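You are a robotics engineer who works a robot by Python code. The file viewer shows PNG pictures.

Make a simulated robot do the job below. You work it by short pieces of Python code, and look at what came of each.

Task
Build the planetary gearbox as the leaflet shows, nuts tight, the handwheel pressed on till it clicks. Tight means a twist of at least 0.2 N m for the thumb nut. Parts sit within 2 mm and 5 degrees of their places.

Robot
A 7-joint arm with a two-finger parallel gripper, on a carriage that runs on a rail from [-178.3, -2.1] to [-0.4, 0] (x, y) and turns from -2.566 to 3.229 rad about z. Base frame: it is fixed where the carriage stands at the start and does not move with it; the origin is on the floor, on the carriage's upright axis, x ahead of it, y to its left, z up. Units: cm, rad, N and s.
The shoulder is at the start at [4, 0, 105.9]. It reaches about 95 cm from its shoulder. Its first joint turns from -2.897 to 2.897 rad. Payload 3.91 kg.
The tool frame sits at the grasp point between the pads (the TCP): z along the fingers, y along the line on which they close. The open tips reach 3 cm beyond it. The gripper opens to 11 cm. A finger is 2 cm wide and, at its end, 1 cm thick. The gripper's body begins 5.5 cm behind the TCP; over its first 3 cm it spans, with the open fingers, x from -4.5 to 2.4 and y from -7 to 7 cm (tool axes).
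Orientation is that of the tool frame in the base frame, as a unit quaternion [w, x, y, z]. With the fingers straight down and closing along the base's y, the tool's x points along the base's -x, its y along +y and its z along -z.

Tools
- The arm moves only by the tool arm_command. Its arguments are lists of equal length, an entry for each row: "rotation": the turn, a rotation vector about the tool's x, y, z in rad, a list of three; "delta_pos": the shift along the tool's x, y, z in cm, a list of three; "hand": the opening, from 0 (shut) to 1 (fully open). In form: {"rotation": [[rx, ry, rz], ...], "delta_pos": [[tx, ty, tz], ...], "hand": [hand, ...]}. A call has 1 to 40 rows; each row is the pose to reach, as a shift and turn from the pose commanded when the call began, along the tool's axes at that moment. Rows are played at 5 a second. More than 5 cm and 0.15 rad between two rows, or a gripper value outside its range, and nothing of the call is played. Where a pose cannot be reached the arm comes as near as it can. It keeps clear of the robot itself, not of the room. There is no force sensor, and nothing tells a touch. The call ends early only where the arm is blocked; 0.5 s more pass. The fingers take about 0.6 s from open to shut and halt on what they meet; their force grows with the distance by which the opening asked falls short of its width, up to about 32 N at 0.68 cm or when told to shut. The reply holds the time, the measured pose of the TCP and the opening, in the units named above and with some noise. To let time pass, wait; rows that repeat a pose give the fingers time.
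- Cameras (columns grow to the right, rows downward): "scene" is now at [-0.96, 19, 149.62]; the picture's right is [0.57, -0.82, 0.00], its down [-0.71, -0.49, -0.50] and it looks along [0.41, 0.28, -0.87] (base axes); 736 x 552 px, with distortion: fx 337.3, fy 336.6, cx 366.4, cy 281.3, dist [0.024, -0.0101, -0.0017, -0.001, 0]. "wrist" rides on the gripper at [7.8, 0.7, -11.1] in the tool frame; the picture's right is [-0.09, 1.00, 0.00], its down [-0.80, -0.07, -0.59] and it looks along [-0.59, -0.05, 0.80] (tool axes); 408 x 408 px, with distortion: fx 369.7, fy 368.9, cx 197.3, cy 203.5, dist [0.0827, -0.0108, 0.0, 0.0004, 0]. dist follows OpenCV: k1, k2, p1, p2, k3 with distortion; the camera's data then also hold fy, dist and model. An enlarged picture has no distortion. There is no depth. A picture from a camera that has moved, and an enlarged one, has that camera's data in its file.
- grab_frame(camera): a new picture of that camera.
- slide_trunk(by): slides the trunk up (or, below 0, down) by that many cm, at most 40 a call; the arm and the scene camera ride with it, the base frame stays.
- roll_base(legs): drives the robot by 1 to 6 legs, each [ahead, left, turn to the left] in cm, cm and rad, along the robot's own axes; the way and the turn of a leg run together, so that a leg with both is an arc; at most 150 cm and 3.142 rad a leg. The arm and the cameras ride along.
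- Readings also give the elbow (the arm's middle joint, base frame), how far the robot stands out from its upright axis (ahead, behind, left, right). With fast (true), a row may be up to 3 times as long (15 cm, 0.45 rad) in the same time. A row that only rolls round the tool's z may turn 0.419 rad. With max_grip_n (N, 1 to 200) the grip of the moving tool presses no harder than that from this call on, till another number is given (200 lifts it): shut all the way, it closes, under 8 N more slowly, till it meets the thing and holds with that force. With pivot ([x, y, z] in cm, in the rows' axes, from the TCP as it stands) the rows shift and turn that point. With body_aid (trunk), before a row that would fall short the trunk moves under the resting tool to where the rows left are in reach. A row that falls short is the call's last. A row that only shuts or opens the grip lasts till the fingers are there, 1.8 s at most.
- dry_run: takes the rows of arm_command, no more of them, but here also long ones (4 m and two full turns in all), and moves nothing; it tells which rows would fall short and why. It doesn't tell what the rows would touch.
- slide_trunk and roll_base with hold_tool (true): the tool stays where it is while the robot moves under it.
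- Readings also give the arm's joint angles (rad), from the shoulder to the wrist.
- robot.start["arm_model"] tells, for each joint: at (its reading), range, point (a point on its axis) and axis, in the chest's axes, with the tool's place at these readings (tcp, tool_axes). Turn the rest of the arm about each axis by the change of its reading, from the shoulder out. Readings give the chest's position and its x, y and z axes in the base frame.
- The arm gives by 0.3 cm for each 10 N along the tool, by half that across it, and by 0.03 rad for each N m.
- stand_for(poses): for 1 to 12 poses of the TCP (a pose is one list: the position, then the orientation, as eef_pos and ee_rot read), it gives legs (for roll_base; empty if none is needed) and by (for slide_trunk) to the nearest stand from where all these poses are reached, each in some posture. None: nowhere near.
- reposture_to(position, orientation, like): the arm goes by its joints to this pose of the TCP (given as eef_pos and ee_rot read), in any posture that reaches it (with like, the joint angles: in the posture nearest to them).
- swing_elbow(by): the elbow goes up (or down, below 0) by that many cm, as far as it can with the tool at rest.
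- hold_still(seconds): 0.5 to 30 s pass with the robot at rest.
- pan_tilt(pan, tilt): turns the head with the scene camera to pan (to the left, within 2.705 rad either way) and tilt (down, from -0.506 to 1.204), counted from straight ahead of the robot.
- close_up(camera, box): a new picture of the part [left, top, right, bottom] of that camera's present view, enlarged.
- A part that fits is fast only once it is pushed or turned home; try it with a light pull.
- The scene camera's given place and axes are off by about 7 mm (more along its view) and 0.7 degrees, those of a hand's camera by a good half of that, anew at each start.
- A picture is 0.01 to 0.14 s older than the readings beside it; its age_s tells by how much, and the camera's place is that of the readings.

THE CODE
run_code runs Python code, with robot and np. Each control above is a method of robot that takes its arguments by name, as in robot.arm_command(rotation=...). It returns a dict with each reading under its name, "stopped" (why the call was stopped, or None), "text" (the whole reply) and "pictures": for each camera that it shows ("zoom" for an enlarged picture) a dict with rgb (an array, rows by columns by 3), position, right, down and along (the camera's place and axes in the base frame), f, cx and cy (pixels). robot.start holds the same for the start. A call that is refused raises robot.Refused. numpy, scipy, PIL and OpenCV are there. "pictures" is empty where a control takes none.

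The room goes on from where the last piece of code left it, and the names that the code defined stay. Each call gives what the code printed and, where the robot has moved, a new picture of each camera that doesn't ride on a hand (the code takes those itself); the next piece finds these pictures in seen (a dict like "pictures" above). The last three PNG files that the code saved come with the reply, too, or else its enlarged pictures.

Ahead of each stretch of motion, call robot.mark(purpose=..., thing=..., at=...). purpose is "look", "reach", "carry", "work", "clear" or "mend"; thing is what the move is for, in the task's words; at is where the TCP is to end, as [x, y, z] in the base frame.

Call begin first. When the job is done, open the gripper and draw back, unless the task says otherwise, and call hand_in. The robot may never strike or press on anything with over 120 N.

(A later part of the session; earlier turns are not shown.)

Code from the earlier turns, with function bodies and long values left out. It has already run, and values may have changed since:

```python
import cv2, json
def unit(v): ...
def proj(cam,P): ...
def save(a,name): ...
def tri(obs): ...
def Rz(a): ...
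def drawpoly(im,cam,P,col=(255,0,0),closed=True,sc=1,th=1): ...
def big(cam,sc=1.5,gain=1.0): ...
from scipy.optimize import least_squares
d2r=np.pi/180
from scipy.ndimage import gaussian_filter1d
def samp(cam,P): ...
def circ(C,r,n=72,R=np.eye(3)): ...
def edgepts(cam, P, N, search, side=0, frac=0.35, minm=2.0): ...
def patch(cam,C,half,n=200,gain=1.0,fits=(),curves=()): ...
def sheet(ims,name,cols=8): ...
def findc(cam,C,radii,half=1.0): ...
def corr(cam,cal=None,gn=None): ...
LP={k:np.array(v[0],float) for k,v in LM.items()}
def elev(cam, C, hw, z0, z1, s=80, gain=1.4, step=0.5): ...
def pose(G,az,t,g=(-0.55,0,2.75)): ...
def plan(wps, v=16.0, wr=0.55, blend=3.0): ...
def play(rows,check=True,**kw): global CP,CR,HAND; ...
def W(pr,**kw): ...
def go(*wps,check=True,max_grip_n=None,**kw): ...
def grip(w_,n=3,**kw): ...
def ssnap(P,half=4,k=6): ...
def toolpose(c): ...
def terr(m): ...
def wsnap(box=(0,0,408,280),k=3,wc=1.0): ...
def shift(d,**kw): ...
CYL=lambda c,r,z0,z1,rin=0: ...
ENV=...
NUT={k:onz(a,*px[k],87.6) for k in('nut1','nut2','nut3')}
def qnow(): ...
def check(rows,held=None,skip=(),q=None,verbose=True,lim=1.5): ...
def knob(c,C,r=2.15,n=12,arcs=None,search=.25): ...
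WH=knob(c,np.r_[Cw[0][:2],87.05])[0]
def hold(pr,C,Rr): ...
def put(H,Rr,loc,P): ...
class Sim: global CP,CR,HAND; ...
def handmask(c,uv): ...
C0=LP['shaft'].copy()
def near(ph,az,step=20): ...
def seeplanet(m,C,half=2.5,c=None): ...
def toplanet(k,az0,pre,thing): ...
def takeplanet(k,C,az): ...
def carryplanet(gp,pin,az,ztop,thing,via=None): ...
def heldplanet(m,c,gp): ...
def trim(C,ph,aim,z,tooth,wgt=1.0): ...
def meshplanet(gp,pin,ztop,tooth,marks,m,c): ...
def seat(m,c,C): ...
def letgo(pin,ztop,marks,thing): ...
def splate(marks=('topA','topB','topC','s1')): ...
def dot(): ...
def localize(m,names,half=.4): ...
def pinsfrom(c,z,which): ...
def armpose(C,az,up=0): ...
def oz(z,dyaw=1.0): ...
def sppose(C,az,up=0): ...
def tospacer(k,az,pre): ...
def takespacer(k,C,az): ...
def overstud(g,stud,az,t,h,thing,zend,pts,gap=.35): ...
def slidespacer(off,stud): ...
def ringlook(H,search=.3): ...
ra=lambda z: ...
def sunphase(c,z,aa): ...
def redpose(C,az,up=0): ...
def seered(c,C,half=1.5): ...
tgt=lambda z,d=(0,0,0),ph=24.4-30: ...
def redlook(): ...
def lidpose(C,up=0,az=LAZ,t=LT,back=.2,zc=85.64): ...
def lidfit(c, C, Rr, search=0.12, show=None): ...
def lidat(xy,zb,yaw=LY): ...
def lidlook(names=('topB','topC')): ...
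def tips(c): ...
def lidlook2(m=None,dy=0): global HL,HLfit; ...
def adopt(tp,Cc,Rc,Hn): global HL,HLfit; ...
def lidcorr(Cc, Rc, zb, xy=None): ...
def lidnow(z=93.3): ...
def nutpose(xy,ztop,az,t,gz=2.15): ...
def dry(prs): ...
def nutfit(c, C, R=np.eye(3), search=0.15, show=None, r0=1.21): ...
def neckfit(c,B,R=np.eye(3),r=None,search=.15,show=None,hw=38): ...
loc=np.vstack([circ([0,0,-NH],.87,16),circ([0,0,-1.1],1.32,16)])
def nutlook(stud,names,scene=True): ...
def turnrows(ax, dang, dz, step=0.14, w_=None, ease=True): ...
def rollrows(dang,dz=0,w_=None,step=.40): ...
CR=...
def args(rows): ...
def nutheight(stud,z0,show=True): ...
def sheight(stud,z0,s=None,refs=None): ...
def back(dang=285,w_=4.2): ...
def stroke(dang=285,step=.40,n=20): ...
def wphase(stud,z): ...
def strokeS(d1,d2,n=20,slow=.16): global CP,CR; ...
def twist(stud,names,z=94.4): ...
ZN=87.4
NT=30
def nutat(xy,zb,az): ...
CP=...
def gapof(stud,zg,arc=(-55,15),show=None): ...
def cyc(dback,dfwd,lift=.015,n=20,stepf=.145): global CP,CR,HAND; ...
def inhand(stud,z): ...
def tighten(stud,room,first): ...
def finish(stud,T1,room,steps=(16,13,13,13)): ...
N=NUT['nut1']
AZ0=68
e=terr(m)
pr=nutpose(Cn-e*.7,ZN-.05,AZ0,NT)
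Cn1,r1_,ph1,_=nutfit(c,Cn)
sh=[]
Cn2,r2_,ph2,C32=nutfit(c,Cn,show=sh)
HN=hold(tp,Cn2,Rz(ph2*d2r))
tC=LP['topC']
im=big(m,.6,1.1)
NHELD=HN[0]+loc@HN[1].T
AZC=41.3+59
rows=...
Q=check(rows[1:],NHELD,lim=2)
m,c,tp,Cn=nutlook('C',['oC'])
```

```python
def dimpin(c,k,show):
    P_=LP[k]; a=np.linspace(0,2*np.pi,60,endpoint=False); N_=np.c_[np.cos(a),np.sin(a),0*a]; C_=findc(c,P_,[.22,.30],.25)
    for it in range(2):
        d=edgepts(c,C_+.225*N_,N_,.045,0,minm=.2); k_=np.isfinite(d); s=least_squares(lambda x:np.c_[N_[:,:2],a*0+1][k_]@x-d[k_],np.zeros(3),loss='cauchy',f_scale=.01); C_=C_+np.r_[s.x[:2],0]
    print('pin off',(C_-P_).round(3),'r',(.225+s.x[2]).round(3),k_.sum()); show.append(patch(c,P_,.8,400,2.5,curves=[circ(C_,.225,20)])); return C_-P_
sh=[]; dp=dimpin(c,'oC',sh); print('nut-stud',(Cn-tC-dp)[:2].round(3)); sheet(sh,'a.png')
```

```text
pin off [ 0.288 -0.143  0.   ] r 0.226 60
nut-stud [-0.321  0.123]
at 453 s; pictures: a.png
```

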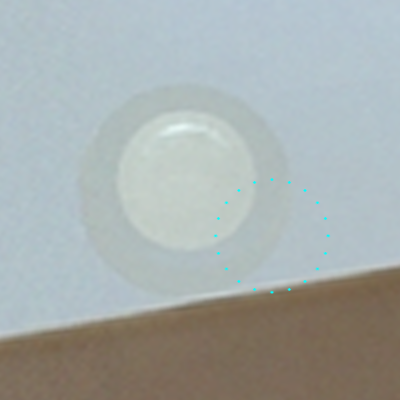

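```python
d=np.array([-.02,.08,0]); go(shift(d+[0,0,-.35],v=1.8,b=.05),shift(d+[0,0,-1.1],v=1.3))
m,c,tp,Cn=nutlook('C',['oC']); save(patch(c,LP['oC'],.8,400,2.5,curves=[circ(LP['oC'],.276,20)]),'b.png')
```

```text
t 454.1 cmd [62.21 52.48 96.06] err [-0.03 -0.16  0.17] [-0.002  0.005  0.005] w 2.52 q [0.213, 1.487, 1.306, 0.618, 2.271, -1.164, -0.969] chest z 113.85  joints allow a turn about the tool's z of: [4.014, -2.094]
no landmark seen
track err at tips [-0.026 -0.07   0.092] [0.0009 0.0041 0.0043]
nut [62.002 53.451 94.801] r 1.2127 by size [62.004 53.451 94.833] flute 0.025 0.28 inl 1.0 214
in tool [0.235 0.005 1.7  ] held [0.229 0.003 1.696] top-stud [-0.04   0.017  1.838]
at 454 s; pictures: scene, a.png, b.png
```

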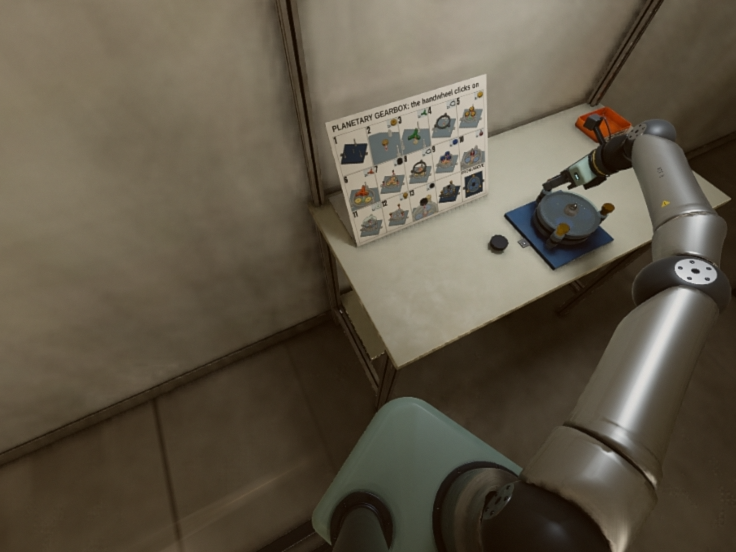

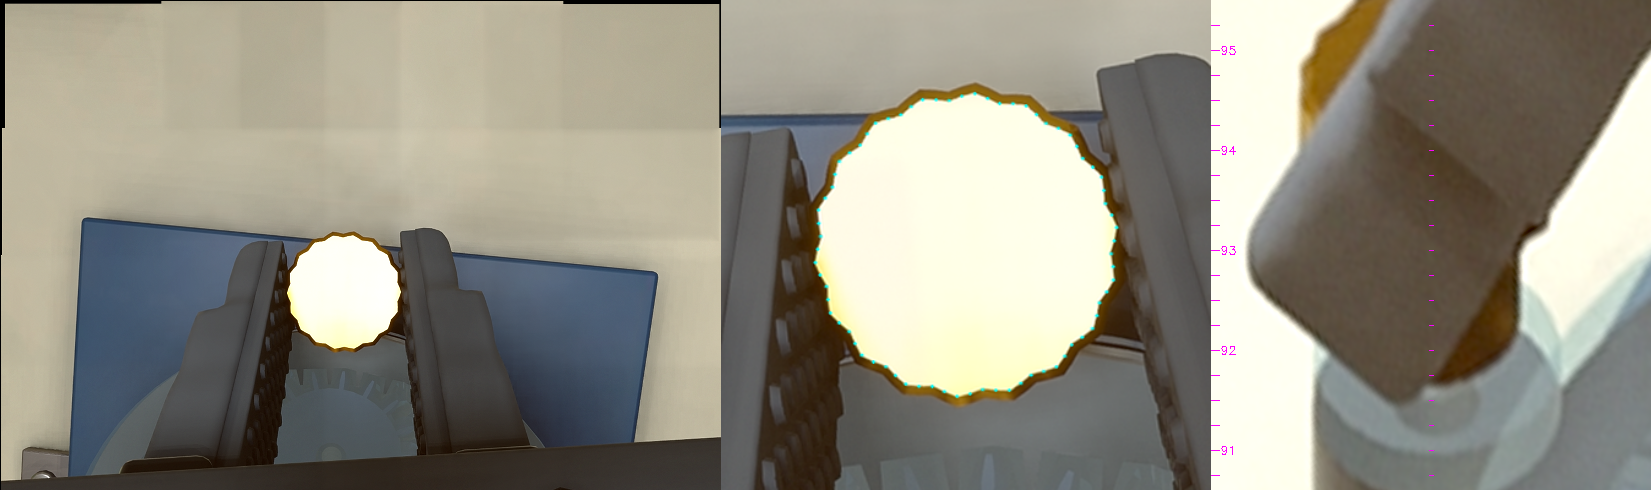

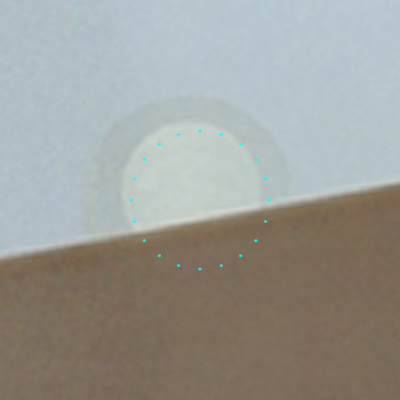

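```python
NAX=CP+CR@HN[0]; print(NAX.round(3))
robot.mark(purpose='work',thing='thumb nut',at=CP.tolist())
r1=plan([shift([0,0,-.12],v=1)])
with Sim():
    CP=r1[-1][0]; r2=turnrows(NAX,-119,-.07,step=.145)
Q=check(r1+r2,skip=('studC',)); play(r1+r2)
sh=[]; g=gapof('C',92.34,show=sh); T=[inhand('C',94.73)]; TOT=119
NAX=NAX+[0,-.02,0]
for i in range(2):
    cyc(120,120,lift=.08 if i==0 else .015); TOT+=120; g=gapof('C',92.34-.042*(i+1),show=sh); T.append(inhand('C',94.7)); print(TOT,'turned beyond the hand',((T[-2][0]-120-T[-1][0]+10)%20-10).round(2))
sheet(sh,'a.png')
```

```text
[62.022 53.514 94.71 ]
17 rows; stretch 72.96 ikerr 0.00 q6 -1.21 -0.67 q5 2.0 2.27 | fingers-lid 0.79@16, fingers-ring2 1.29@16
t 457.7 cmd [61.02 53.85 95.87] err [ 0.13 -0.13  0.36] [ 0.001 -0.006 -0.002] w 2.52 q [-0.209, 1.302, 0.487, 0.62, 2.096, -1.204, 1.515] chest z 113.89  joints allow a turn about the tool's z of: [1.571, -4.538]
neck z 92.339 ear z 92.006 gap 0.333
nut [62.091 53.441 94.73 ] r 1.2141 by size [62.09  53.438 94.778] flute 0.025 8.9 inl 1.0 214
  az 341.30 lag -0.0008 phase 8.90 in hand 7.59 in tool [0.22 0.   1.7 ]
t 466.3 cmd [61.02 53.85 95.91] err [-0.04 -0.12  0.07] [-0.001  0.001  0.001] w 2.54 q [-0.211, 1.306, 0.483, 0.616, 2.101, -1.204, 1.511] chest z 113.92  joints allow a turn about the tool's z of: [1.571, -4.538]
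neck z 92.301 ear z 92.015 gap 0.286
nut [62.106 53.418 94.7  ] r 1.2132 by size [62.105 53.416 94.738] flute 0.025 8.23 inl 1.0 214
  az 341.35 lag -0.0001 phase 8.23 in hand 6.89 in tool [0.33 0.01 1.66]
239 turned beyond the hand 0.66
t 475.1 cmd [61.02 53.85 95.88] err [ 0.01 -0.14  0.15] [-0.    -0.006  0.002] w 2.53 q [-0.215, 1.297, 0.466, 0.625, 2.115, -1.197, 1.513] chest z 113.65  joints allow a turn about the tool's z of: [1.571, -4.538]
neck z 92.255 ear z 92.016 gap 0.238
nut [62.028 53.488 94.7  ] r 1.2068 by size [62.03  53.49  94.661] flute 0.025 8.33 inl 1.0 216
  az 341.31 lag -0.0008 phase 8.33 in hand 7.02 in tool [0.27 0.01 1.65]
359 turned beyond the hand -0.09
at 475 s; pictures: scene, a.png
```

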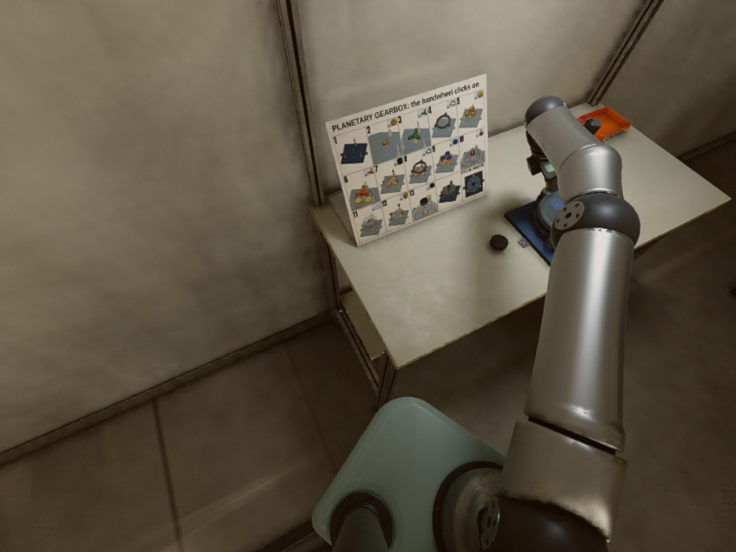

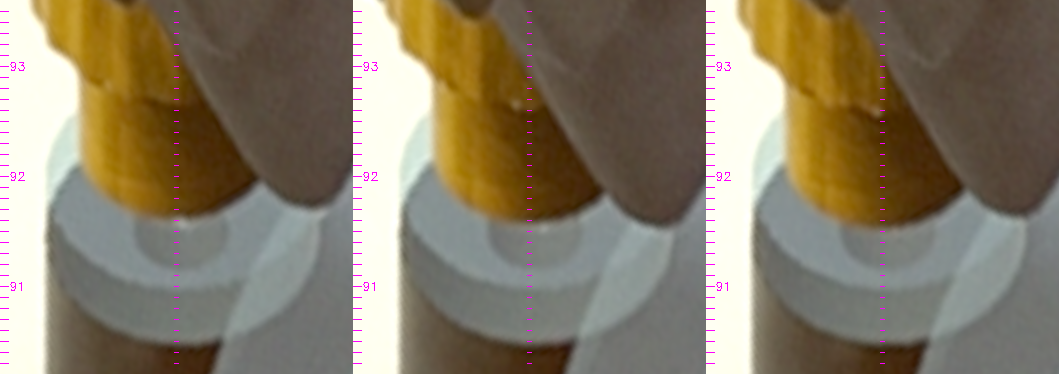

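```python
sh=[]
for i in range(6):
    cyc(120,120); TOT+=120; g0=g; g=gapof('C',92.015+g-.042,show=sh); T.append(inhand('C',94.43+g)); dv=((T[-2][0]-120-T[-1][0]+10)%20-10); print(TOT,'turned beyond the hand',dv.round(2))
    if abs(dv)>3 or T[-1][2]>.007 or g0-g<.01: break
sheet(sh,'a.png')
```

```text
t 483.9 cmd [61.02 53.85 95.85] err [ 0.03 -0.06  0.17] [ 0.    -0.004  0.001] w 2.53 q [-0.213, 1.302, 0.473, 0.621, 2.108, -1.199, 1.513] chest z 113.79  joints allow a turn about the tool's z of: [1.571, -4.538]
neck z 92.212 ear z 92.013 gap 0.199
nut [62.013 53.484 94.629] r 1.2156 by size [62.011 53.48  94.696] flute 0.025 9.86 inl 1.0 217
  az 341.32 lag -0.0005 phase 9.86 in hand 8.54 in tool [0.22 0.   1.66]
479 turned beyond the hand -1.53
t 492.6 cmd [61.02 53.85 95.83] err [-0.   -0.04  0.17] [-0.002 -0.002 -0.005] w 2.56 q [-0.218, 1.309, 0.466, 0.606, 2.119, -1.204, 1.508] chest z 113.78  joints allow a turn about the tool's z of: [1.571, -4.538]
neck z 92.173 ear z 92.013 gap 0.160
nut [62.03  53.452 94.59 ] r 1.2136 by size [62.029 53.45  94.634] flute 0.025 9.78 inl 1.0 220
  az 341.14 lag -0.0036 phase 9.78 in hand 8.63 in tool [0.25 0.01 1.68]
599 turned beyond the hand 0.08
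t 501.3 cmd [61.02 53.85 95.8 ] err [-0.   -0.04  0.17] [ 0.     0.004 -0.001] w 2.53 q [-0.213, 1.306, 0.478, 0.611, 2.115, -1.204, 1.503] chest z 113.65  joints allow a turn about the tool's z of: [1.571, -4.538]
neck z 92.121 ear z 91.997 gap 0.124
nut [62.044 53.485 94.554] r 1.214 by size [62.043 53.482 94.603] flute 0.025 9.35 inl 1.0 215
  az 341.37 lag 0.0004 phase 9.35 in hand 7.98 in tool [0.27 0.01 1.72]
719 turned beyond the hand 0.42
t 509.9 cmd [61.02 53.85 95.77] err [-0.   -0.03  0.22] [ 0.     0.002 -0.003] w 2.53 q [-0.218, 1.306, 0.463, 0.611, 2.126, -1.201, 1.506] chest z 114.0  joints allow a turn about the tool's z of: [1.571, -4.538]
neck z 92.088 ear z 92.009 gap 0.079
nut [62.037 53.48  94.509] r 1.2118 by size [62.037 53.479 94.53 ] flute 0.025 11.17 inl 1.0 218
  az 341.15 lag -0.0035 phase 11.17 in hand 10.03 in tool [0.25 0.01 1.75]
839 turned beyond the hand -1.82
t 518.7 cmd [61.02 53.85 95.75] err [ 0.05 -0.06  0.19] [ 0.002 -0.006  0.002] w 2.55 q [-0.216, 1.3, 0.459, 0.625, 2.121, -1.19, 1.513] chest z 113.77  joints allow a turn about the tool's z of: [1.571, -4.538]
neck z 92.047 ear z 92.012 gap 0.034
nut [62.047 53.497 94.464] r 1.215 by size [62.045 53.493 94.524] flute 0.025 11.18 inl 1.0 221
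  az 341.35 lag -0.0000 phase 11.18 in hand 9.83 in tool [0.18 0.   1.75]
959 turned beyond the hand -0.01
t 527.2 cmd [61.02 53.85 95.72] err [ 0.05 -0.12  0.2 ] [-0.002  0.005 -0.001] w 2.55 q [-0.218, 1.304, 0.456, 0.613, 2.135, -1.197, 1.501] chest z 113.78  joints allow a turn about the tool's z of: [1.571, -4.538]
neck z 92.006 ear z 92.010 gap -0.004
nut [62.021 53.484 94.426] r 1.2151 by size [62.02  53.481 94.487] flute 0.025 10.53 inl 1.0 220
  az 341.32 lag -0.0006 phase 10.53 in hand 9.22 in tool [0.19 0.   1.71]
1079 turned beyond the hand 0.65
at 527 s; pictures: scene
```

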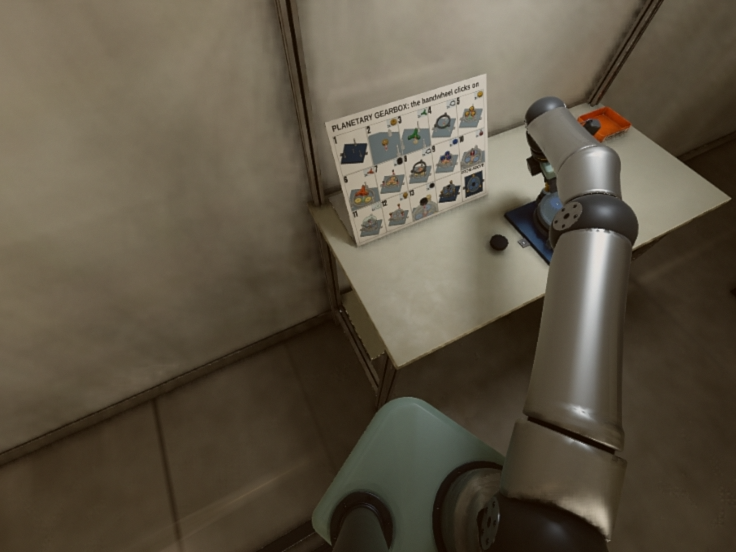

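```python
dot()
cyc(105,0,n=200); T0=inhand('C',94.42)
play(turnrows(NAX,-32,-.01,step=.145)); 
T1=inhand('C',94.42); print('slip',((T1[0]-T1[1])-(T0[0]-T0[1])+2)%20-2)
T1=finish('C',T1,72,(16,14,14,14,13))
```

```text
t 531.6 cmd [61.93 52.44 95.74] err [-0.01 -0.12  0.18] [-0.004  0.001  0.004] w 2.51 q [0.295, 1.415, 1.206, 0.866, 2.227, -0.953, -0.607] chest z 113.78  joints allow a turn about the tool's z of: [3.84, -2.443]
nut [61.991 53.476 94.42 ] r 1.2202 by size [61.999 53.474 94.542] flute 0.025 10.41 inl 1.0 212
  az 86.51 lag 0.0028 phase 10.41 in hand 3.90 in tool [0.24 0.   1.79]
t 533.0 cmd [61.39 52.64 95.73] err [-0.03 -0.1   0.12] [ 0.    -0.001  0.01 ] w 2.5 q [0.239, 1.215, 0.888, 1.117, 2.101, -0.661, 0.251] chest z 114.0  joints allow a turn about the tool's z of: [3.142, -3.316]
nut [62.008 53.463 94.42 ] r 1.2206 by size [62.013 53.457 94.547] flute 0.025 10.19 inl 1.0 211
  az 54.86 lag 0.0089 phase 10.19 in hand 15.33 in tool [0.21 0.   1.77]
slip 11.431203881043075
t 534.5 cmd [61.18 52.85 95.73] err [-0.05 -0.13  0.11] [-0.002  0.002  0.007] w 2.5 q [0.134, 1.145, 0.724, 1.133, 2.053, -0.658, 0.661] chest z 114.0  joints allow a turn about the tool's z of: [2.618, -3.665]
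nut [62.011 53.486 94.42 ] r 1.2163 by size [62.014 53.482 94.495] flute 0.025 1.0 inl 1.0 209
  az 38.74 lag 0.0068 phase 1.00 in hand 2.26 in tool [0.28 0.   1.75]
step 16 nut turned 9.19
t 535.5 cmd [61.05 53.08 95.73] err [ 0.07 -0.07  0.04] [-0.001  0.     0.005] w 2.5 q [0.033, 1.124, 0.609, 1.1, 2.03, -0.717, 0.972] chest z 114.01  joints allow a turn about the tool's z of: [2.443, -4.014]
nut [62.039 53.484 94.42 ] r 1.2134 by size [62.04  53.482 94.461] flute 0.025 0.71 inl 1.0 212
  az 24.44 lag 0.0016 phase 0.71 in hand 16.27 in tool [0.21 0.01 1.7 ]
step 14 nut turned 0.28
stands
at 535 s; pictures: scene, a.png
```

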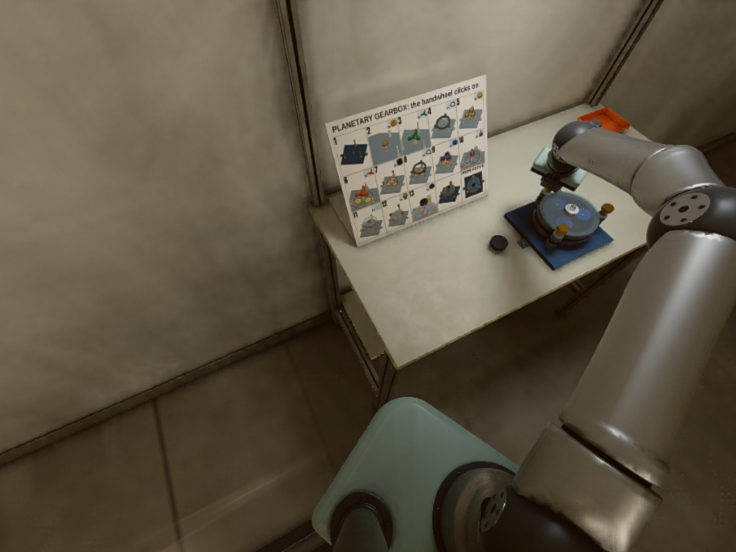

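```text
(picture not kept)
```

```python
dot()
T1=finish('C',T1,40,(13,13,13))
qa=qnow(); robot.mark(purpose='clear',thing='thumb nut',at=(CP+[0,0,3]).tolist())
```

```text
t 536.4 cmd [60.98 53.31 95.73] err [ 0.01 -0.06  0.19] [-0.001 -0.002  0.006] w 2.51 q [-0.049, 1.138, 0.538, 1.026, 2.039, -0.822, 1.194] chest z 114.01  joints allow a turn about the tool's z of: [2.094, -4.189]
nut [61.959 53.485 94.42 ] r 1.2161 by size [61.959 53.48  94.493] flute 0.025 0.52 inl 1.0 213
  az 11.67 lag 0.0055 phase 0.52 in hand 8.86 in tool [0.18 0.01 1.75]
step 13 nut turned 0.19
stands
at 536 s; pictures: scene, a.png
```

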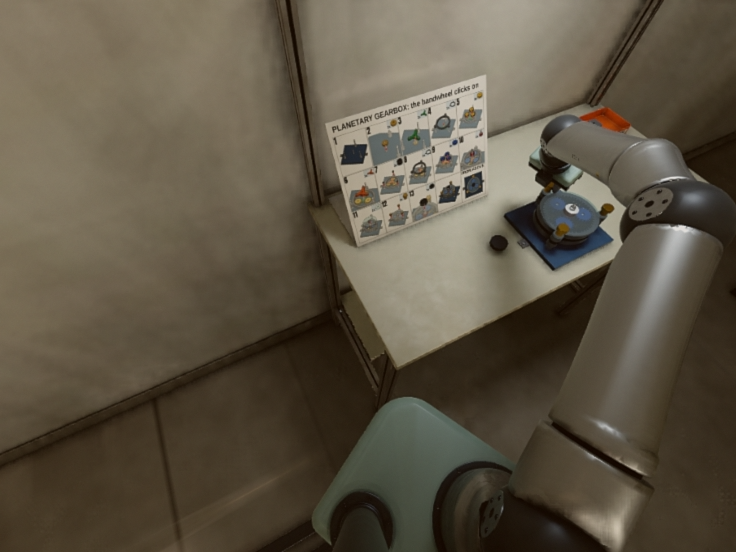

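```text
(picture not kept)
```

```python
grip(5.6,1); T2=inhand('C',94.42); print('spring back',T1[2]-T2[2],(qnow()-qa).round(3))
DONE='ABC'; ENV['nutC']=CYL(LP['topC'],1.32,92,94.42)
print(WH); s=ssnap(WH,3); cs=corr(s); Cw,rw,amp,phw=knob(cs,WH,2.15,12); print(Cw.round(3),rw,amp,phw)
s2=ssnap(LP['pin'],2.5); cs2=corr(s2)
save(np.hstack([elev(cs,Cw,2.8,82,90,s=100,gain=3.5,step=.25),elev(cs2,LP['pin'],2,91.5,95.5,s=200,gain=1.2,step=.25)]),'a.png')
```

```text
t 537.7 cmd [60.98 53.31 95.73] err [ 0.   -0.05  0.19] [-0.001 -0.002  0.006] w 5.61 q [-0.049, 1.14, 0.538, 1.025, 2.039, -0.824, 1.192] chest z 114.01  joints allow a turn about the tool's z of: [2.094, -4.189]
nut [61.957 53.475 94.42 ] r 1.2162 by size [61.957 53.471 94.494] flute 0.025 0.53 inl 1.0 288
  az 11.65 lag 0.0053 phase 0.53 in hand 8.88 in tool [0.18 0.02 1.75]
spring back 0.00020229764000636013 [ 0.     0.002  0.    -0.001  0.    -0.002 -0.002]
[44.25793556 47.46988642 87.05      ]
[44.237 47.457 87.05 ] 2.2280234893860342 0.04475840090331148 18.819184325632854
at 538 s; pictures: scene, a.png
```

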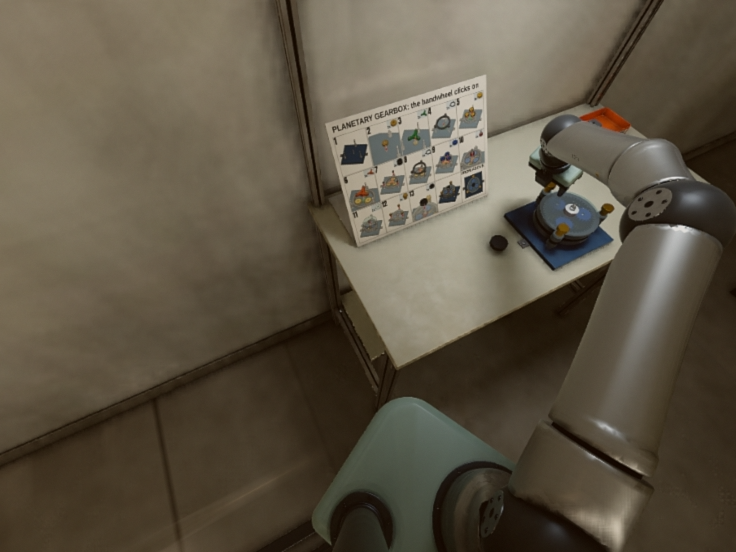

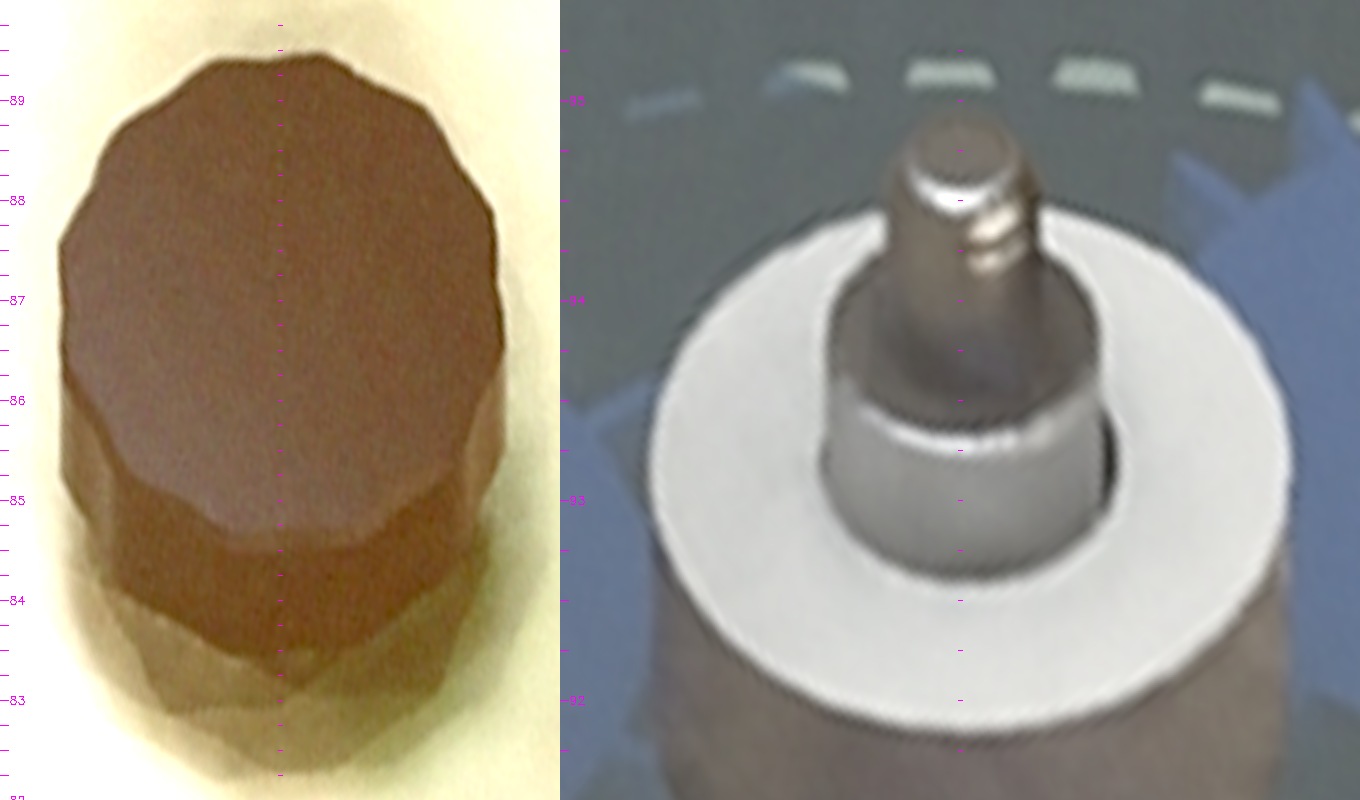

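```python
WH=np.array([44.245,47.46,87.05]); ENV['wheel']=CYL(WH.copy(),2.28,85,87.05); WAZ,WT=34,12
def whpose(xy,ztop): return pose(np.r_[xy[0],xy[1],ztop-.62],WAZ,WT,(0,0,2.2))
robot.mark(purpose='reach',thing='handwheel',at=whpose(WH,87.05)[0].tolist())
rows=plan([shift((0,0,3.6),v=10,b=2,w=5.9),W(pose([50,49.5,96.5],28,17,(0,0,2.2)),b=4),W(whpose(WH,93.5),b=2),W(whpose(WH,90.05),v=8)],v=18); Q=check(rows[1:],lim=2); print(Q[-1].round(2))
play(rows)
def whfit(c,C,R=np.eye(3),search=.15,show=None,r0=2.15):
    a=np.linspace(0,2*np.pi,288,endpoint=False); C=np.array(C,float); r=r0; N_=np.c_[np.cos(a),np.sin(a),0*a]@R.T
    for it in range(3):
        P=C+r*N_; d=edgepts(c,P,N_,search,-1,frac=.2,minm=.6); k=np.isfinite(d)
        if c['name']=='wrist': k&=~handmask(c,proj(c,P))
        A=np.c_[np.cos(a),np.sin(a),a*0+1,np.cos(12*a),np.sin(12*a)][k]; s=least_squares(lambda x:A@x-d[k],np.zeros(5),loss='cauchy',f_scale=.015); x=s.x
        C=C+R@np.r_[x[:2],0]; r+=x[2]; search=.12
    ph=np.degrees(np.arctan2(x[4],x[3]))/12%30
    print('wheel',C.round(3),'r',round(r,4),'flute',round(np.hypot(*x[3:]),3),round(ph,2),'inl',(np.abs(s.fun)<.03).mean().round(2),k.sum())
    if show is not None: show.append(patch(c,C,3.2,560,2.2,curves=[C+((r+np.hypot(*x[3:])*np.cos(12*(a-ph*d2r)))[:,None]*N_)[::4]]))
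    return C,r,ph
m=wsnap((0,0,408,330)); c=corr(m); e=terr(m); sh=[]; Cw,rw,phw=whfit(c,WH,search=.22,show=sh)
save(np.hstack([big(m,.6,1.3)[:560],sh[0]]),'a.png')
```

```text
10 rows; stretch 68.05 ikerr 0.00 q6 -0.86 -0.73 q5 2.06 2.18 | fingers-wheel 1.59@9
[ 0.13  0.97  0.71  1.62  2.12 -0.73  0.98]
t 540.4 cmd [43.87 47.2  91.58] err [ 0.   -0.06  0.13] [ 0.001 -0.002  0.005] w 5.91 q [0.127, 0.965, 0.71, 1.623, 2.124, -0.731, 0.983] chest z 114.01  joints allow a turn about the tool's z of: [2.443, -4.014]
track err at tips [ 0.02  -0.006  0.079] [-0.0019 -0.0017  0.0017]
wheel [44.162 47.509 87.05 ] r 2.1539 flute 0.043 19.02 inl 0.71 288
at 540 s; pictures: scene, a.png
```

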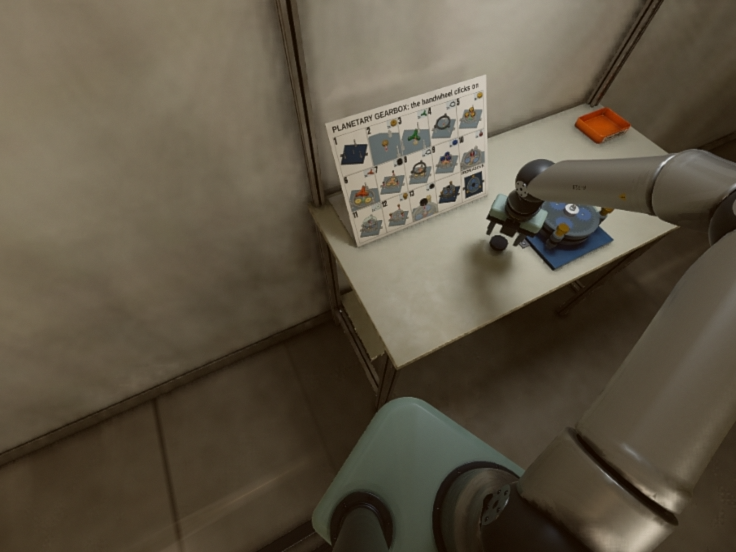

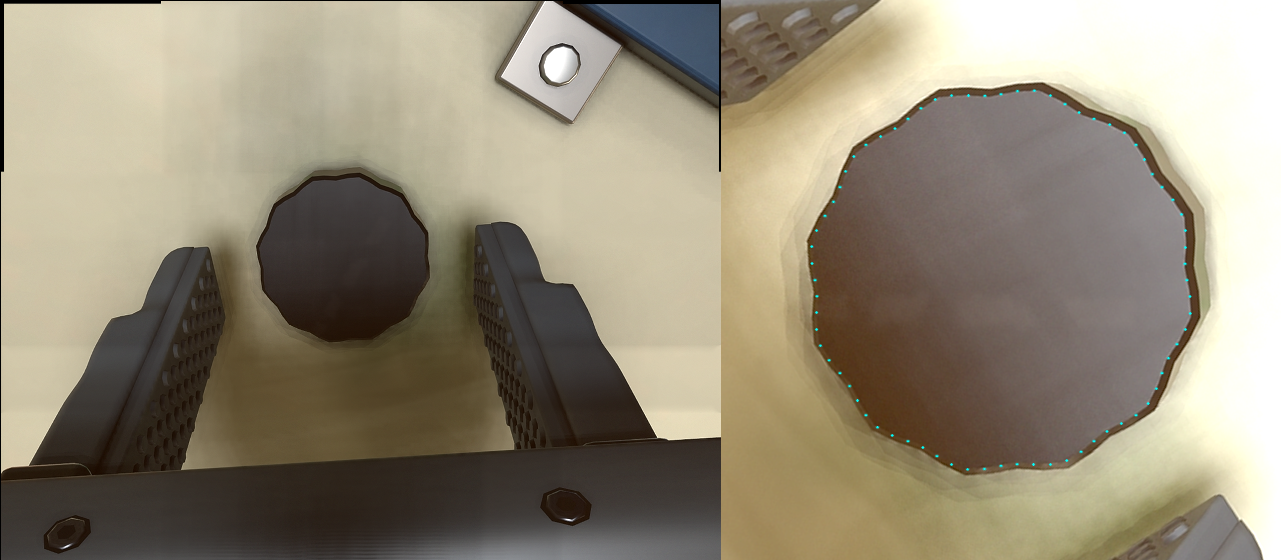

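```python
s=ssnap(WH,3); cs=corr(s); Cs_,rs_,_=whfit(cs,WH,search=.15)
P3,res=tri([(cs,*proj(cs,Cs_)[0]),(c,*proj(c,Cw)[0])]); print(P3.round(3),res)
pr=whpose(.7*Cw+.3*Cs_-e*.6,87.0); go(W(pr,v=6))
m=wsnap(); c=corr(m); Cw1,rw1,_=whfit(c,Cw); tp=toolpose(c); print('in tool open',(tp[1].T@(Cw1-tp[0])).round(3))
grip(0,2,max_grip_n=200)
sh=[]; m=wsnap(); c=corr(m); terr(m); Cw2,rw2,phw2=whfit(c,Cw,show=sh); tp=toolpose(c); print('in tool',(tp[1].T@(Cw2-tp[0])).round(3))
HW=hold(tp,Cw2,np.eye(3))
save(np.hstack([big(m,.6,1.3)[:490],sh[0][:490]]),'a.png')
```

```text
wheel [44.313 47.517 87.05 ] r 2.1434 flute 0.046 19.04 inl 0.6 288
[44.209 47.493 87.166] [[-0.7, -0.4], [2.1, 0.0]]
t 541.3 cmd [43.82 47.26 88.53] err [ 0.01 -0.12  0.09] [ 0.001 -0.002  0.005] w 5.91 q [0.101, 1.012, 0.668, 1.616, 2.082, -0.686, 1.019] chest z 114.01  joints allow a turn about the tool's z of: [2.443, -4.014]
wheel [44.167 47.464 87.05 ] r 2.151 flute 0.045 18.94 inl 0.95 288
in tool open [ 0.107 -0.005  1.631]
t 542.3 cmd [43.82 47.26 88.53] err [ 0.01 -0.13  0.08] [-0.001 -0.003  0.005] w 4.36 q [0.099, 1.011, 0.668, 1.616, 2.08, -0.686, 1.019] chest z 114.01  joints allow a turn about the tool's z of: [2.443, -4.014]
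track err at tips [-0.012 -0.057  0.084] [-0.0019 -0.0032  0.0029]
wheel [44.185 47.466 87.05 ] r 2.1509 flute 0.044 18.92 inl 0.98 215
in tool [ 0.129 -0.002  1.628]
at 542 s; pictures: scene, a.png
```

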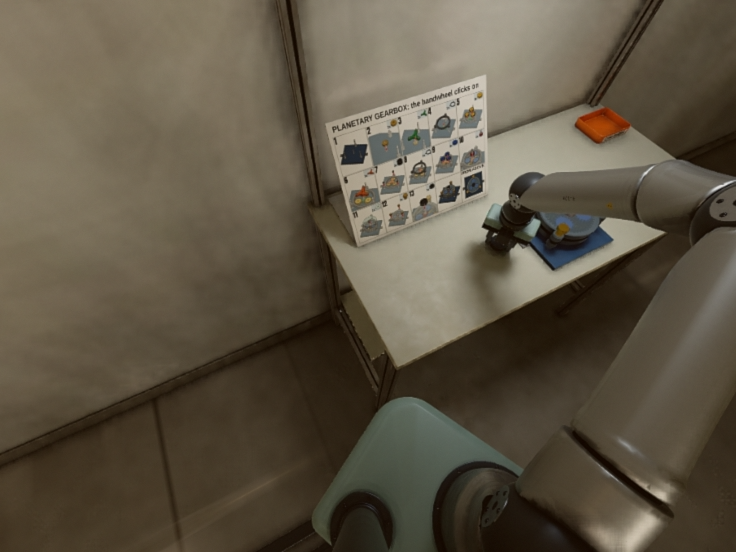

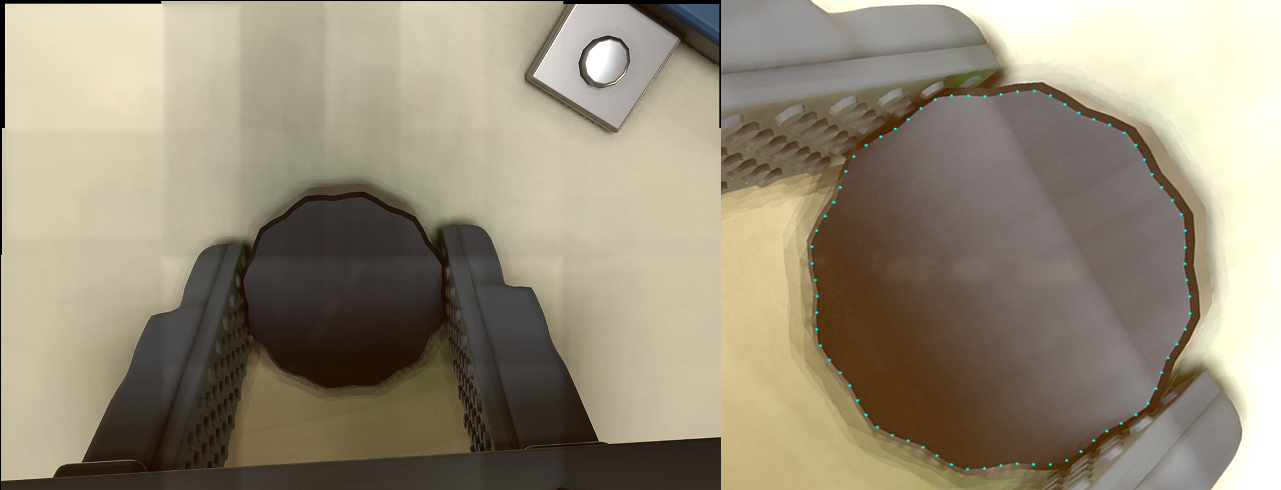

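```python
ENV.pop('wheel'); WHH=2.05; PIN=LP['pin']
def what(xy,zb): return put(HW,np.eye(3),(0,0,-WHH),np.r_[xy[0],xy[1],zb])
WHELD=HW[0]+np.vstack([circ([0,0,-WHH],1.2,16),circ([0,0,-1.3],2.28,24)])@HW[1].T
robot.mark(purpose='carry',thing='handwheel',at=what(PIN,93.8)[0].tolist())
rows=plan([shift((0,0,4),v=12,b=2.5),W(what((48.5,47.4),96.3),b=4),W(what(PIN,96.9),b=1),W(what(PIN,95.1),v=3.5)],v=18)
Q=check([(p,R,4.4) for p,R,_ in rows[1:]],WHELD,lim=2); print(Q[-1].round(2)); play(rows)
def whlook(zlo=91.5):
    m=wsnap(); c=localize(m,['oB','oC']); terr(m); tp=toolpose(c); sh=[]
    Cw,rw,ph=whfit(c,tp[0]+tp[1]@HW[0],tp[1]@HW[1],show=sh,search=.2); o=c['position']; C3=o+(Cw-o)*2.151/rw
    print('in tool',(tp[1].T@(Cw-tp[0])).round(3),'by size',(tp[1].T@(C3-tp[0])).round(3),'held',HW[0].round(3),'top-pin',(Cw-PIN).round(3),'top z by size',C3[2].round(3))
    s=ssnap(PIN,3.5); cs=corr(s)
    save(np.hstack([big(m,.7,1.3)[:560],elev(cs,PIN,3.6,zlo-1,zlo+6,s=80,gain=2.2,step=.25)[:560]]),'a.png'); return m,c,tp,Cw,s
m,c,tp,Cw,s=whlook()
```

```text
11 rows; stretch 68.29 ikerr 0.00 q6 -1.08 -0.74 q5 2.13 2.28 | held-red 0.88@10, held-lid 1.87@10
[ 0.23  1.14  0.82  1.02  2.27 -1.06  0.44]
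t 545.1 cmd [61.73 44.87 98.72] err [ 0.11 -0.05  0.16] [0.001 0.001 0.002] w 4.36 q [0.23, 1.138, 0.824, 1.026, 2.269, -1.063, 0.443] chest z 114.01  joints allow a turn about the tool's z of: [2.793, -3.491]
localized on ['oB', 'oC'] [ 0.028 -0.009  0.015 -0.    -0.    -0.001] res 0.3
track err at tips [ 0.055 -0.009  0.123] [-0.001   0.0002 -0.0008]
wheel [62.173 45.129 97.273] r 2.1522 flute 0.044 18.94 inl 0.84 215
in tool [ 0.132 -0.002  1.629] by size [ 0.136 -0.002  1.622] held [ 0.129 -0.002  1.628] top-pin [ 0.058 -0.006  2.553] top z by size 97.28
at 545 s; pictures: scene, a.png
```

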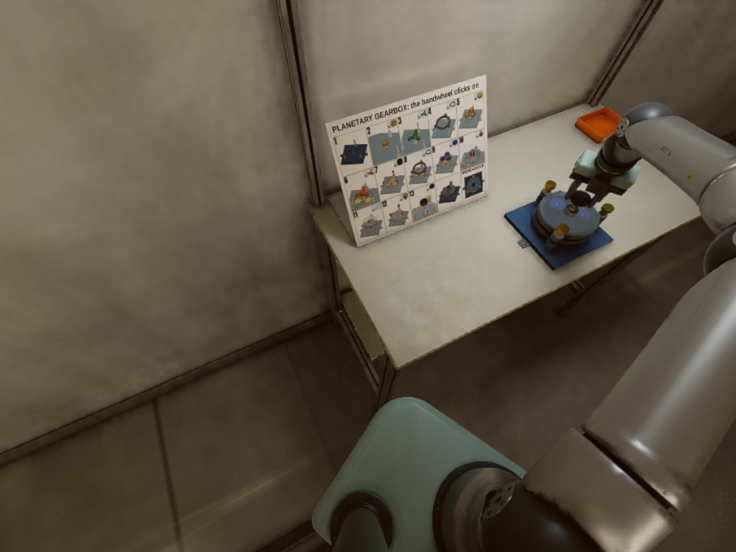

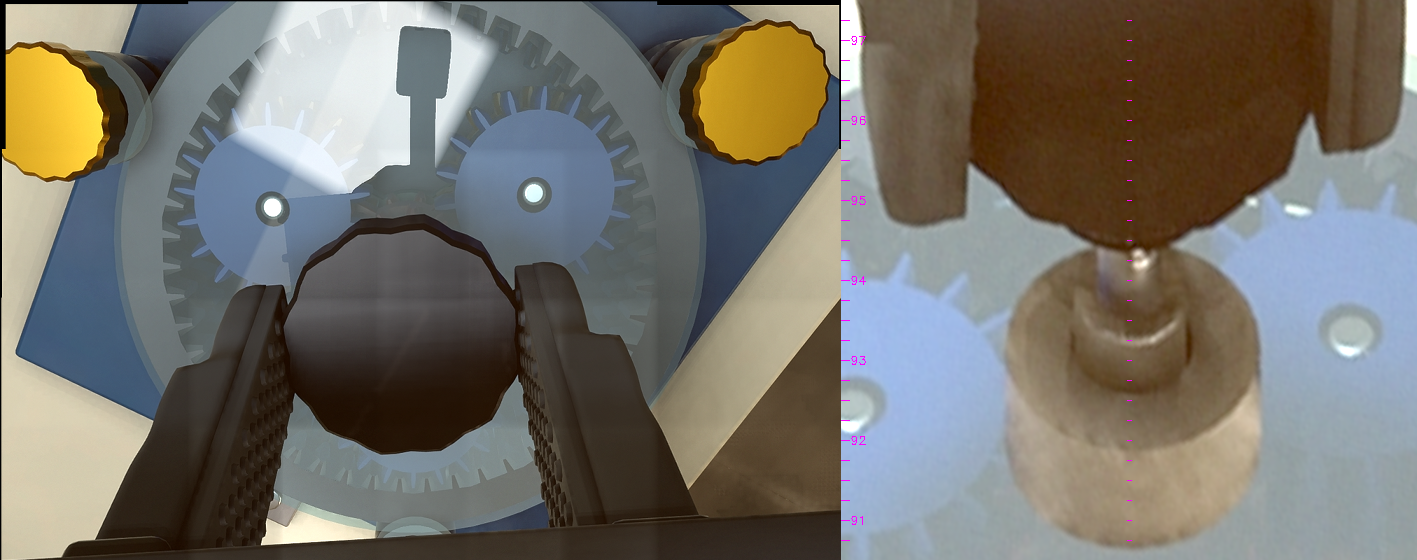

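```python
d=np.array([-.05,.005,0]); go(shift(d+[0,0,-.35],v=1.8,b=.05),shift(d+[0,0,-1.0],v=1.3))
m,c,tp,Cw,s=whlook()
```

```text
t 546.2 cmd [61.68 44.88 97.72] err [ 0.11 -0.14  0.1 ] [0.001 0.001 0.002] w 4.36 q [0.23, 1.15, 0.817, 1.035, 2.262, -1.045, 0.449] chest z 114.01  joints allow a turn about the tool's z of: [2.793, -3.491]
localized on ['oB', 'oC'] [ 0.017 -0.021 -0.002 -0.    -0.     0.   ] res 0.0
track err at tips [ 0.069 -0.08   0.078] [-0.0005 -0.0006 -0.0018]
wheel [62.136 45.063 96.228] r 2.1518 flute 0.044 18.88 inl 0.89 215
in tool [ 0.132 -0.002  1.629] by size [ 0.135 -0.002  1.625] held [ 0.129 -0.002  1.628] top-pin [ 0.021 -0.072  1.508] top z by size 96.233
at 546 s; pictures: scene, a.png
```

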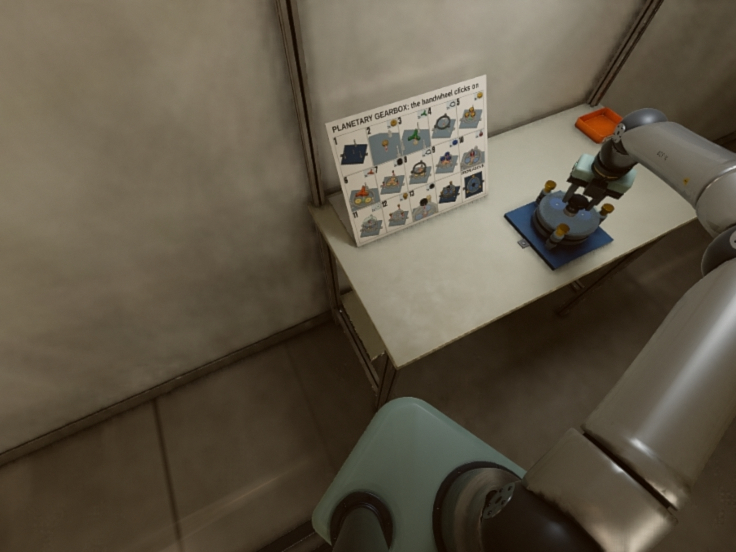

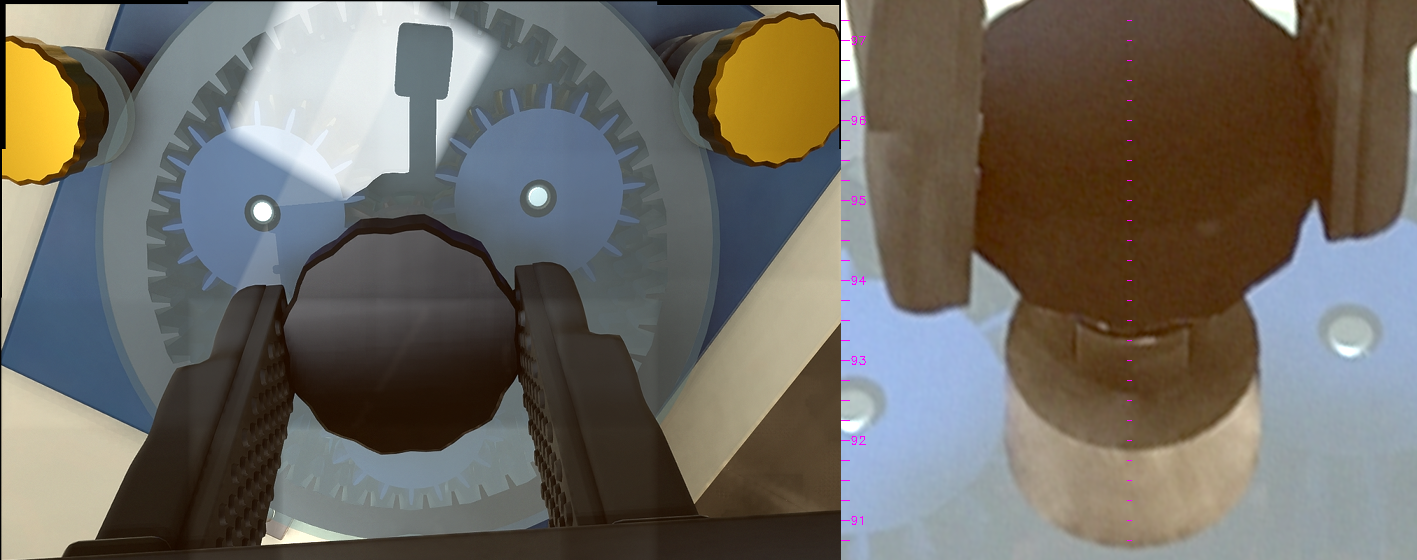

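```python
robot.mark(purpose='work',thing='handwheel',at=(CP+[0,0,-.4]).tolist())
Z0=CP[2]; d=np.array([-.015,.06,0]); go(shift(d+[0,0,-.12],v=1.2,b=.03),shift(d+[0,0,-.85],v=1.0))
m,c,tp,Cw,s=whlook()
```

```text
t 547.3 cmd [61.66 44.94 96.87] err [ 0.06 -0.24  0.74] [0.003 0.001 0.002] w 4.36 q [0.23, 1.154, 0.815, 1.037, 2.258, -1.038, 0.452] chest z 113.98  joints allow a turn about the tool's z of: [2.793, -3.491]
localized on ['oB', 'oC'] [ 0.019 -0.02   0.125 -0.    -0.    -0.001] res 0.7
track err at tips [ 0.052 -0.102  0.59 ] [ 0.0021 -0.0016 -0.0009]
wheel [62.102 45.096 95.89 ] r 2.1526 flute 0.045 18.85 inl 0.83 215
in tool [ 0.131 -0.002  1.629] by size [ 0.137 -0.001  1.62 ] held [ 0.129 -0.002  1.628] top-pin [-0.013 -0.039  1.17 ] top z by size 95.9
at 547 s; pictures: scene, a.png
```

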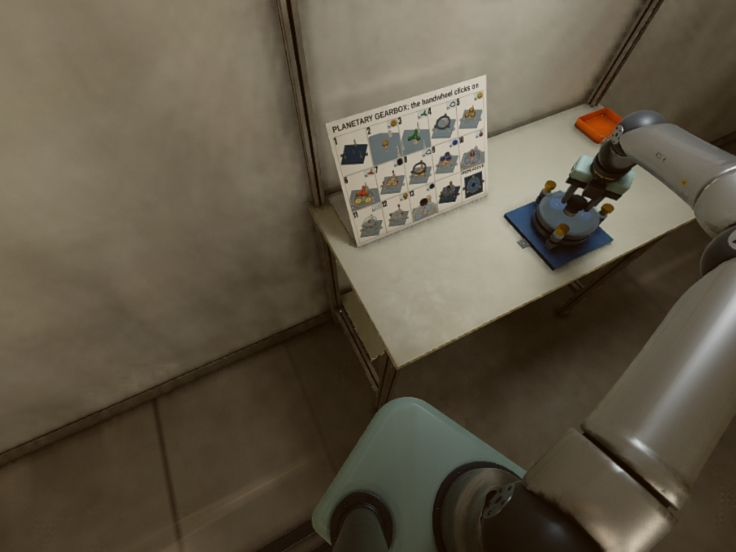

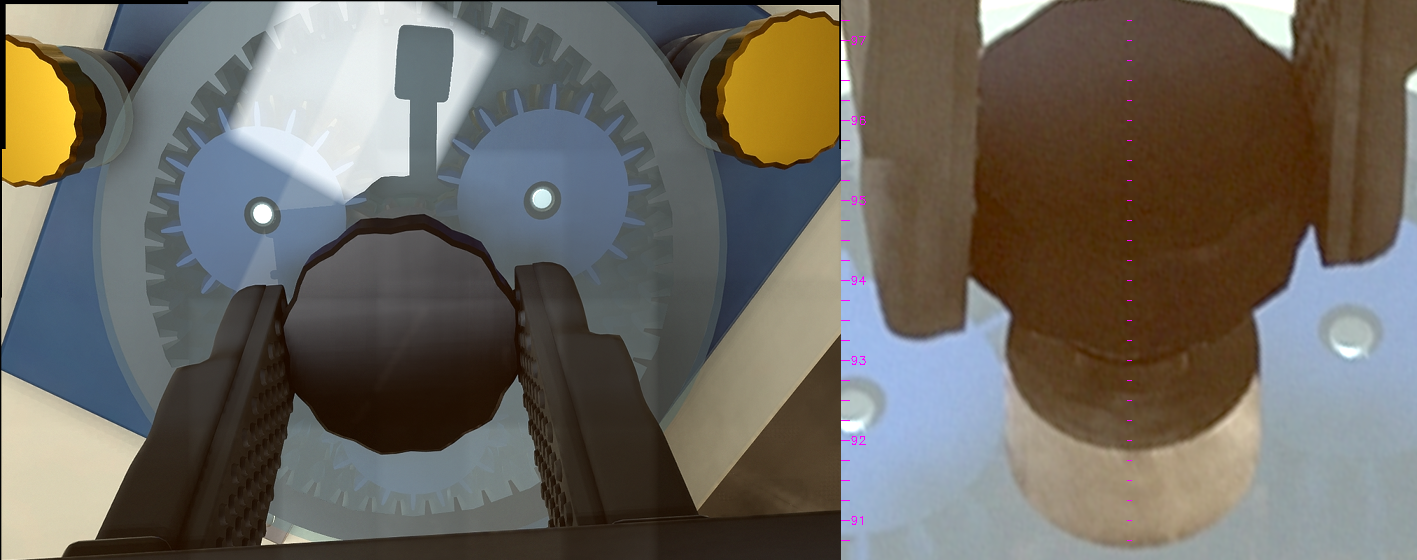

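```python
def whz(s):
    # height of the wheel's lower front silhouette against the lid hub's lower front edge, in the scene picture
    cs=corr(s); o=cs['position']; h=unit((PIN-o)*[1,1,0]); e_=np.array([h[1],-h[0],0]); u=np.linspace(-.9,.9,19); out=[]
    for z0,z1 in ((92.55,93.75),(90.3,91.2)):
        Z=np.arange(z0,z1,.005); v,ok=samp(cs,np.r_[PIN[:2],0]+u[:,None,None]*e_+Z[None,:,None]*np.array([0,0,1.]))
        g=np.linalg.norm(gaussian_filter1d(np.sqrt(v+6),5,axis=1,order=1),axis=2); out.append(Z[g.argmax(1)])
    return out
S17=s; P17=Cw.copy(); m17=m
go(shift([0,.03,-.55],v=1.0))
m,c,tp,Cw,s=whlook(); S35=s
for x in (S17,S35):
    a,b=whz(x); print(a.round(2),b.mean().round(3))
```

```text
t 548.2 cmd [61.66 44.97 96.32] err [ 0.06 -0.27  1.29] [ 0.006 -0.006 -0.   ] w 4.36 q [0.23, 1.155, 0.815, 1.037, 2.255, -1.033, 0.454] chest z 113.98  joints allow a turn about the tool's z of: [2.793, -3.491]
localized on ['oB', 'oC'] [-0.014 -0.012  0.256 -0.     0.001 -0.001] res 1.4
track err at tips [ 0.05  -0.133  1.098] [ 0.0051 -0.0052 -0.0012]
wheel [62.097 45.092 95.848] r 2.1549 flute 0.045 18.85 inl 0.83 214
in tool [ 0.132 -0.001  1.629] by size [0.145 0.    1.607] held [ 0.129 -0.002  1.628] top-pin [-0.018 -0.043  1.128] top z by size 95.872
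[93.26 92.59 93.26 93.08 93.03 93.07 93.04 93.02 92.6  92.59 93.02 92.93 92.95 92.98 92.99 93.07 93.1  93.2  93.22] 90.731
[93.28 93.35 93.18 93.1  93.04 93.08 93.05 93.02 92.61 92.94 93.03 92.94 92.95 93.   93.21 93.06 93.21 93.2  93.22] 90.742
at 548 s; pictures: scene, a.png
```

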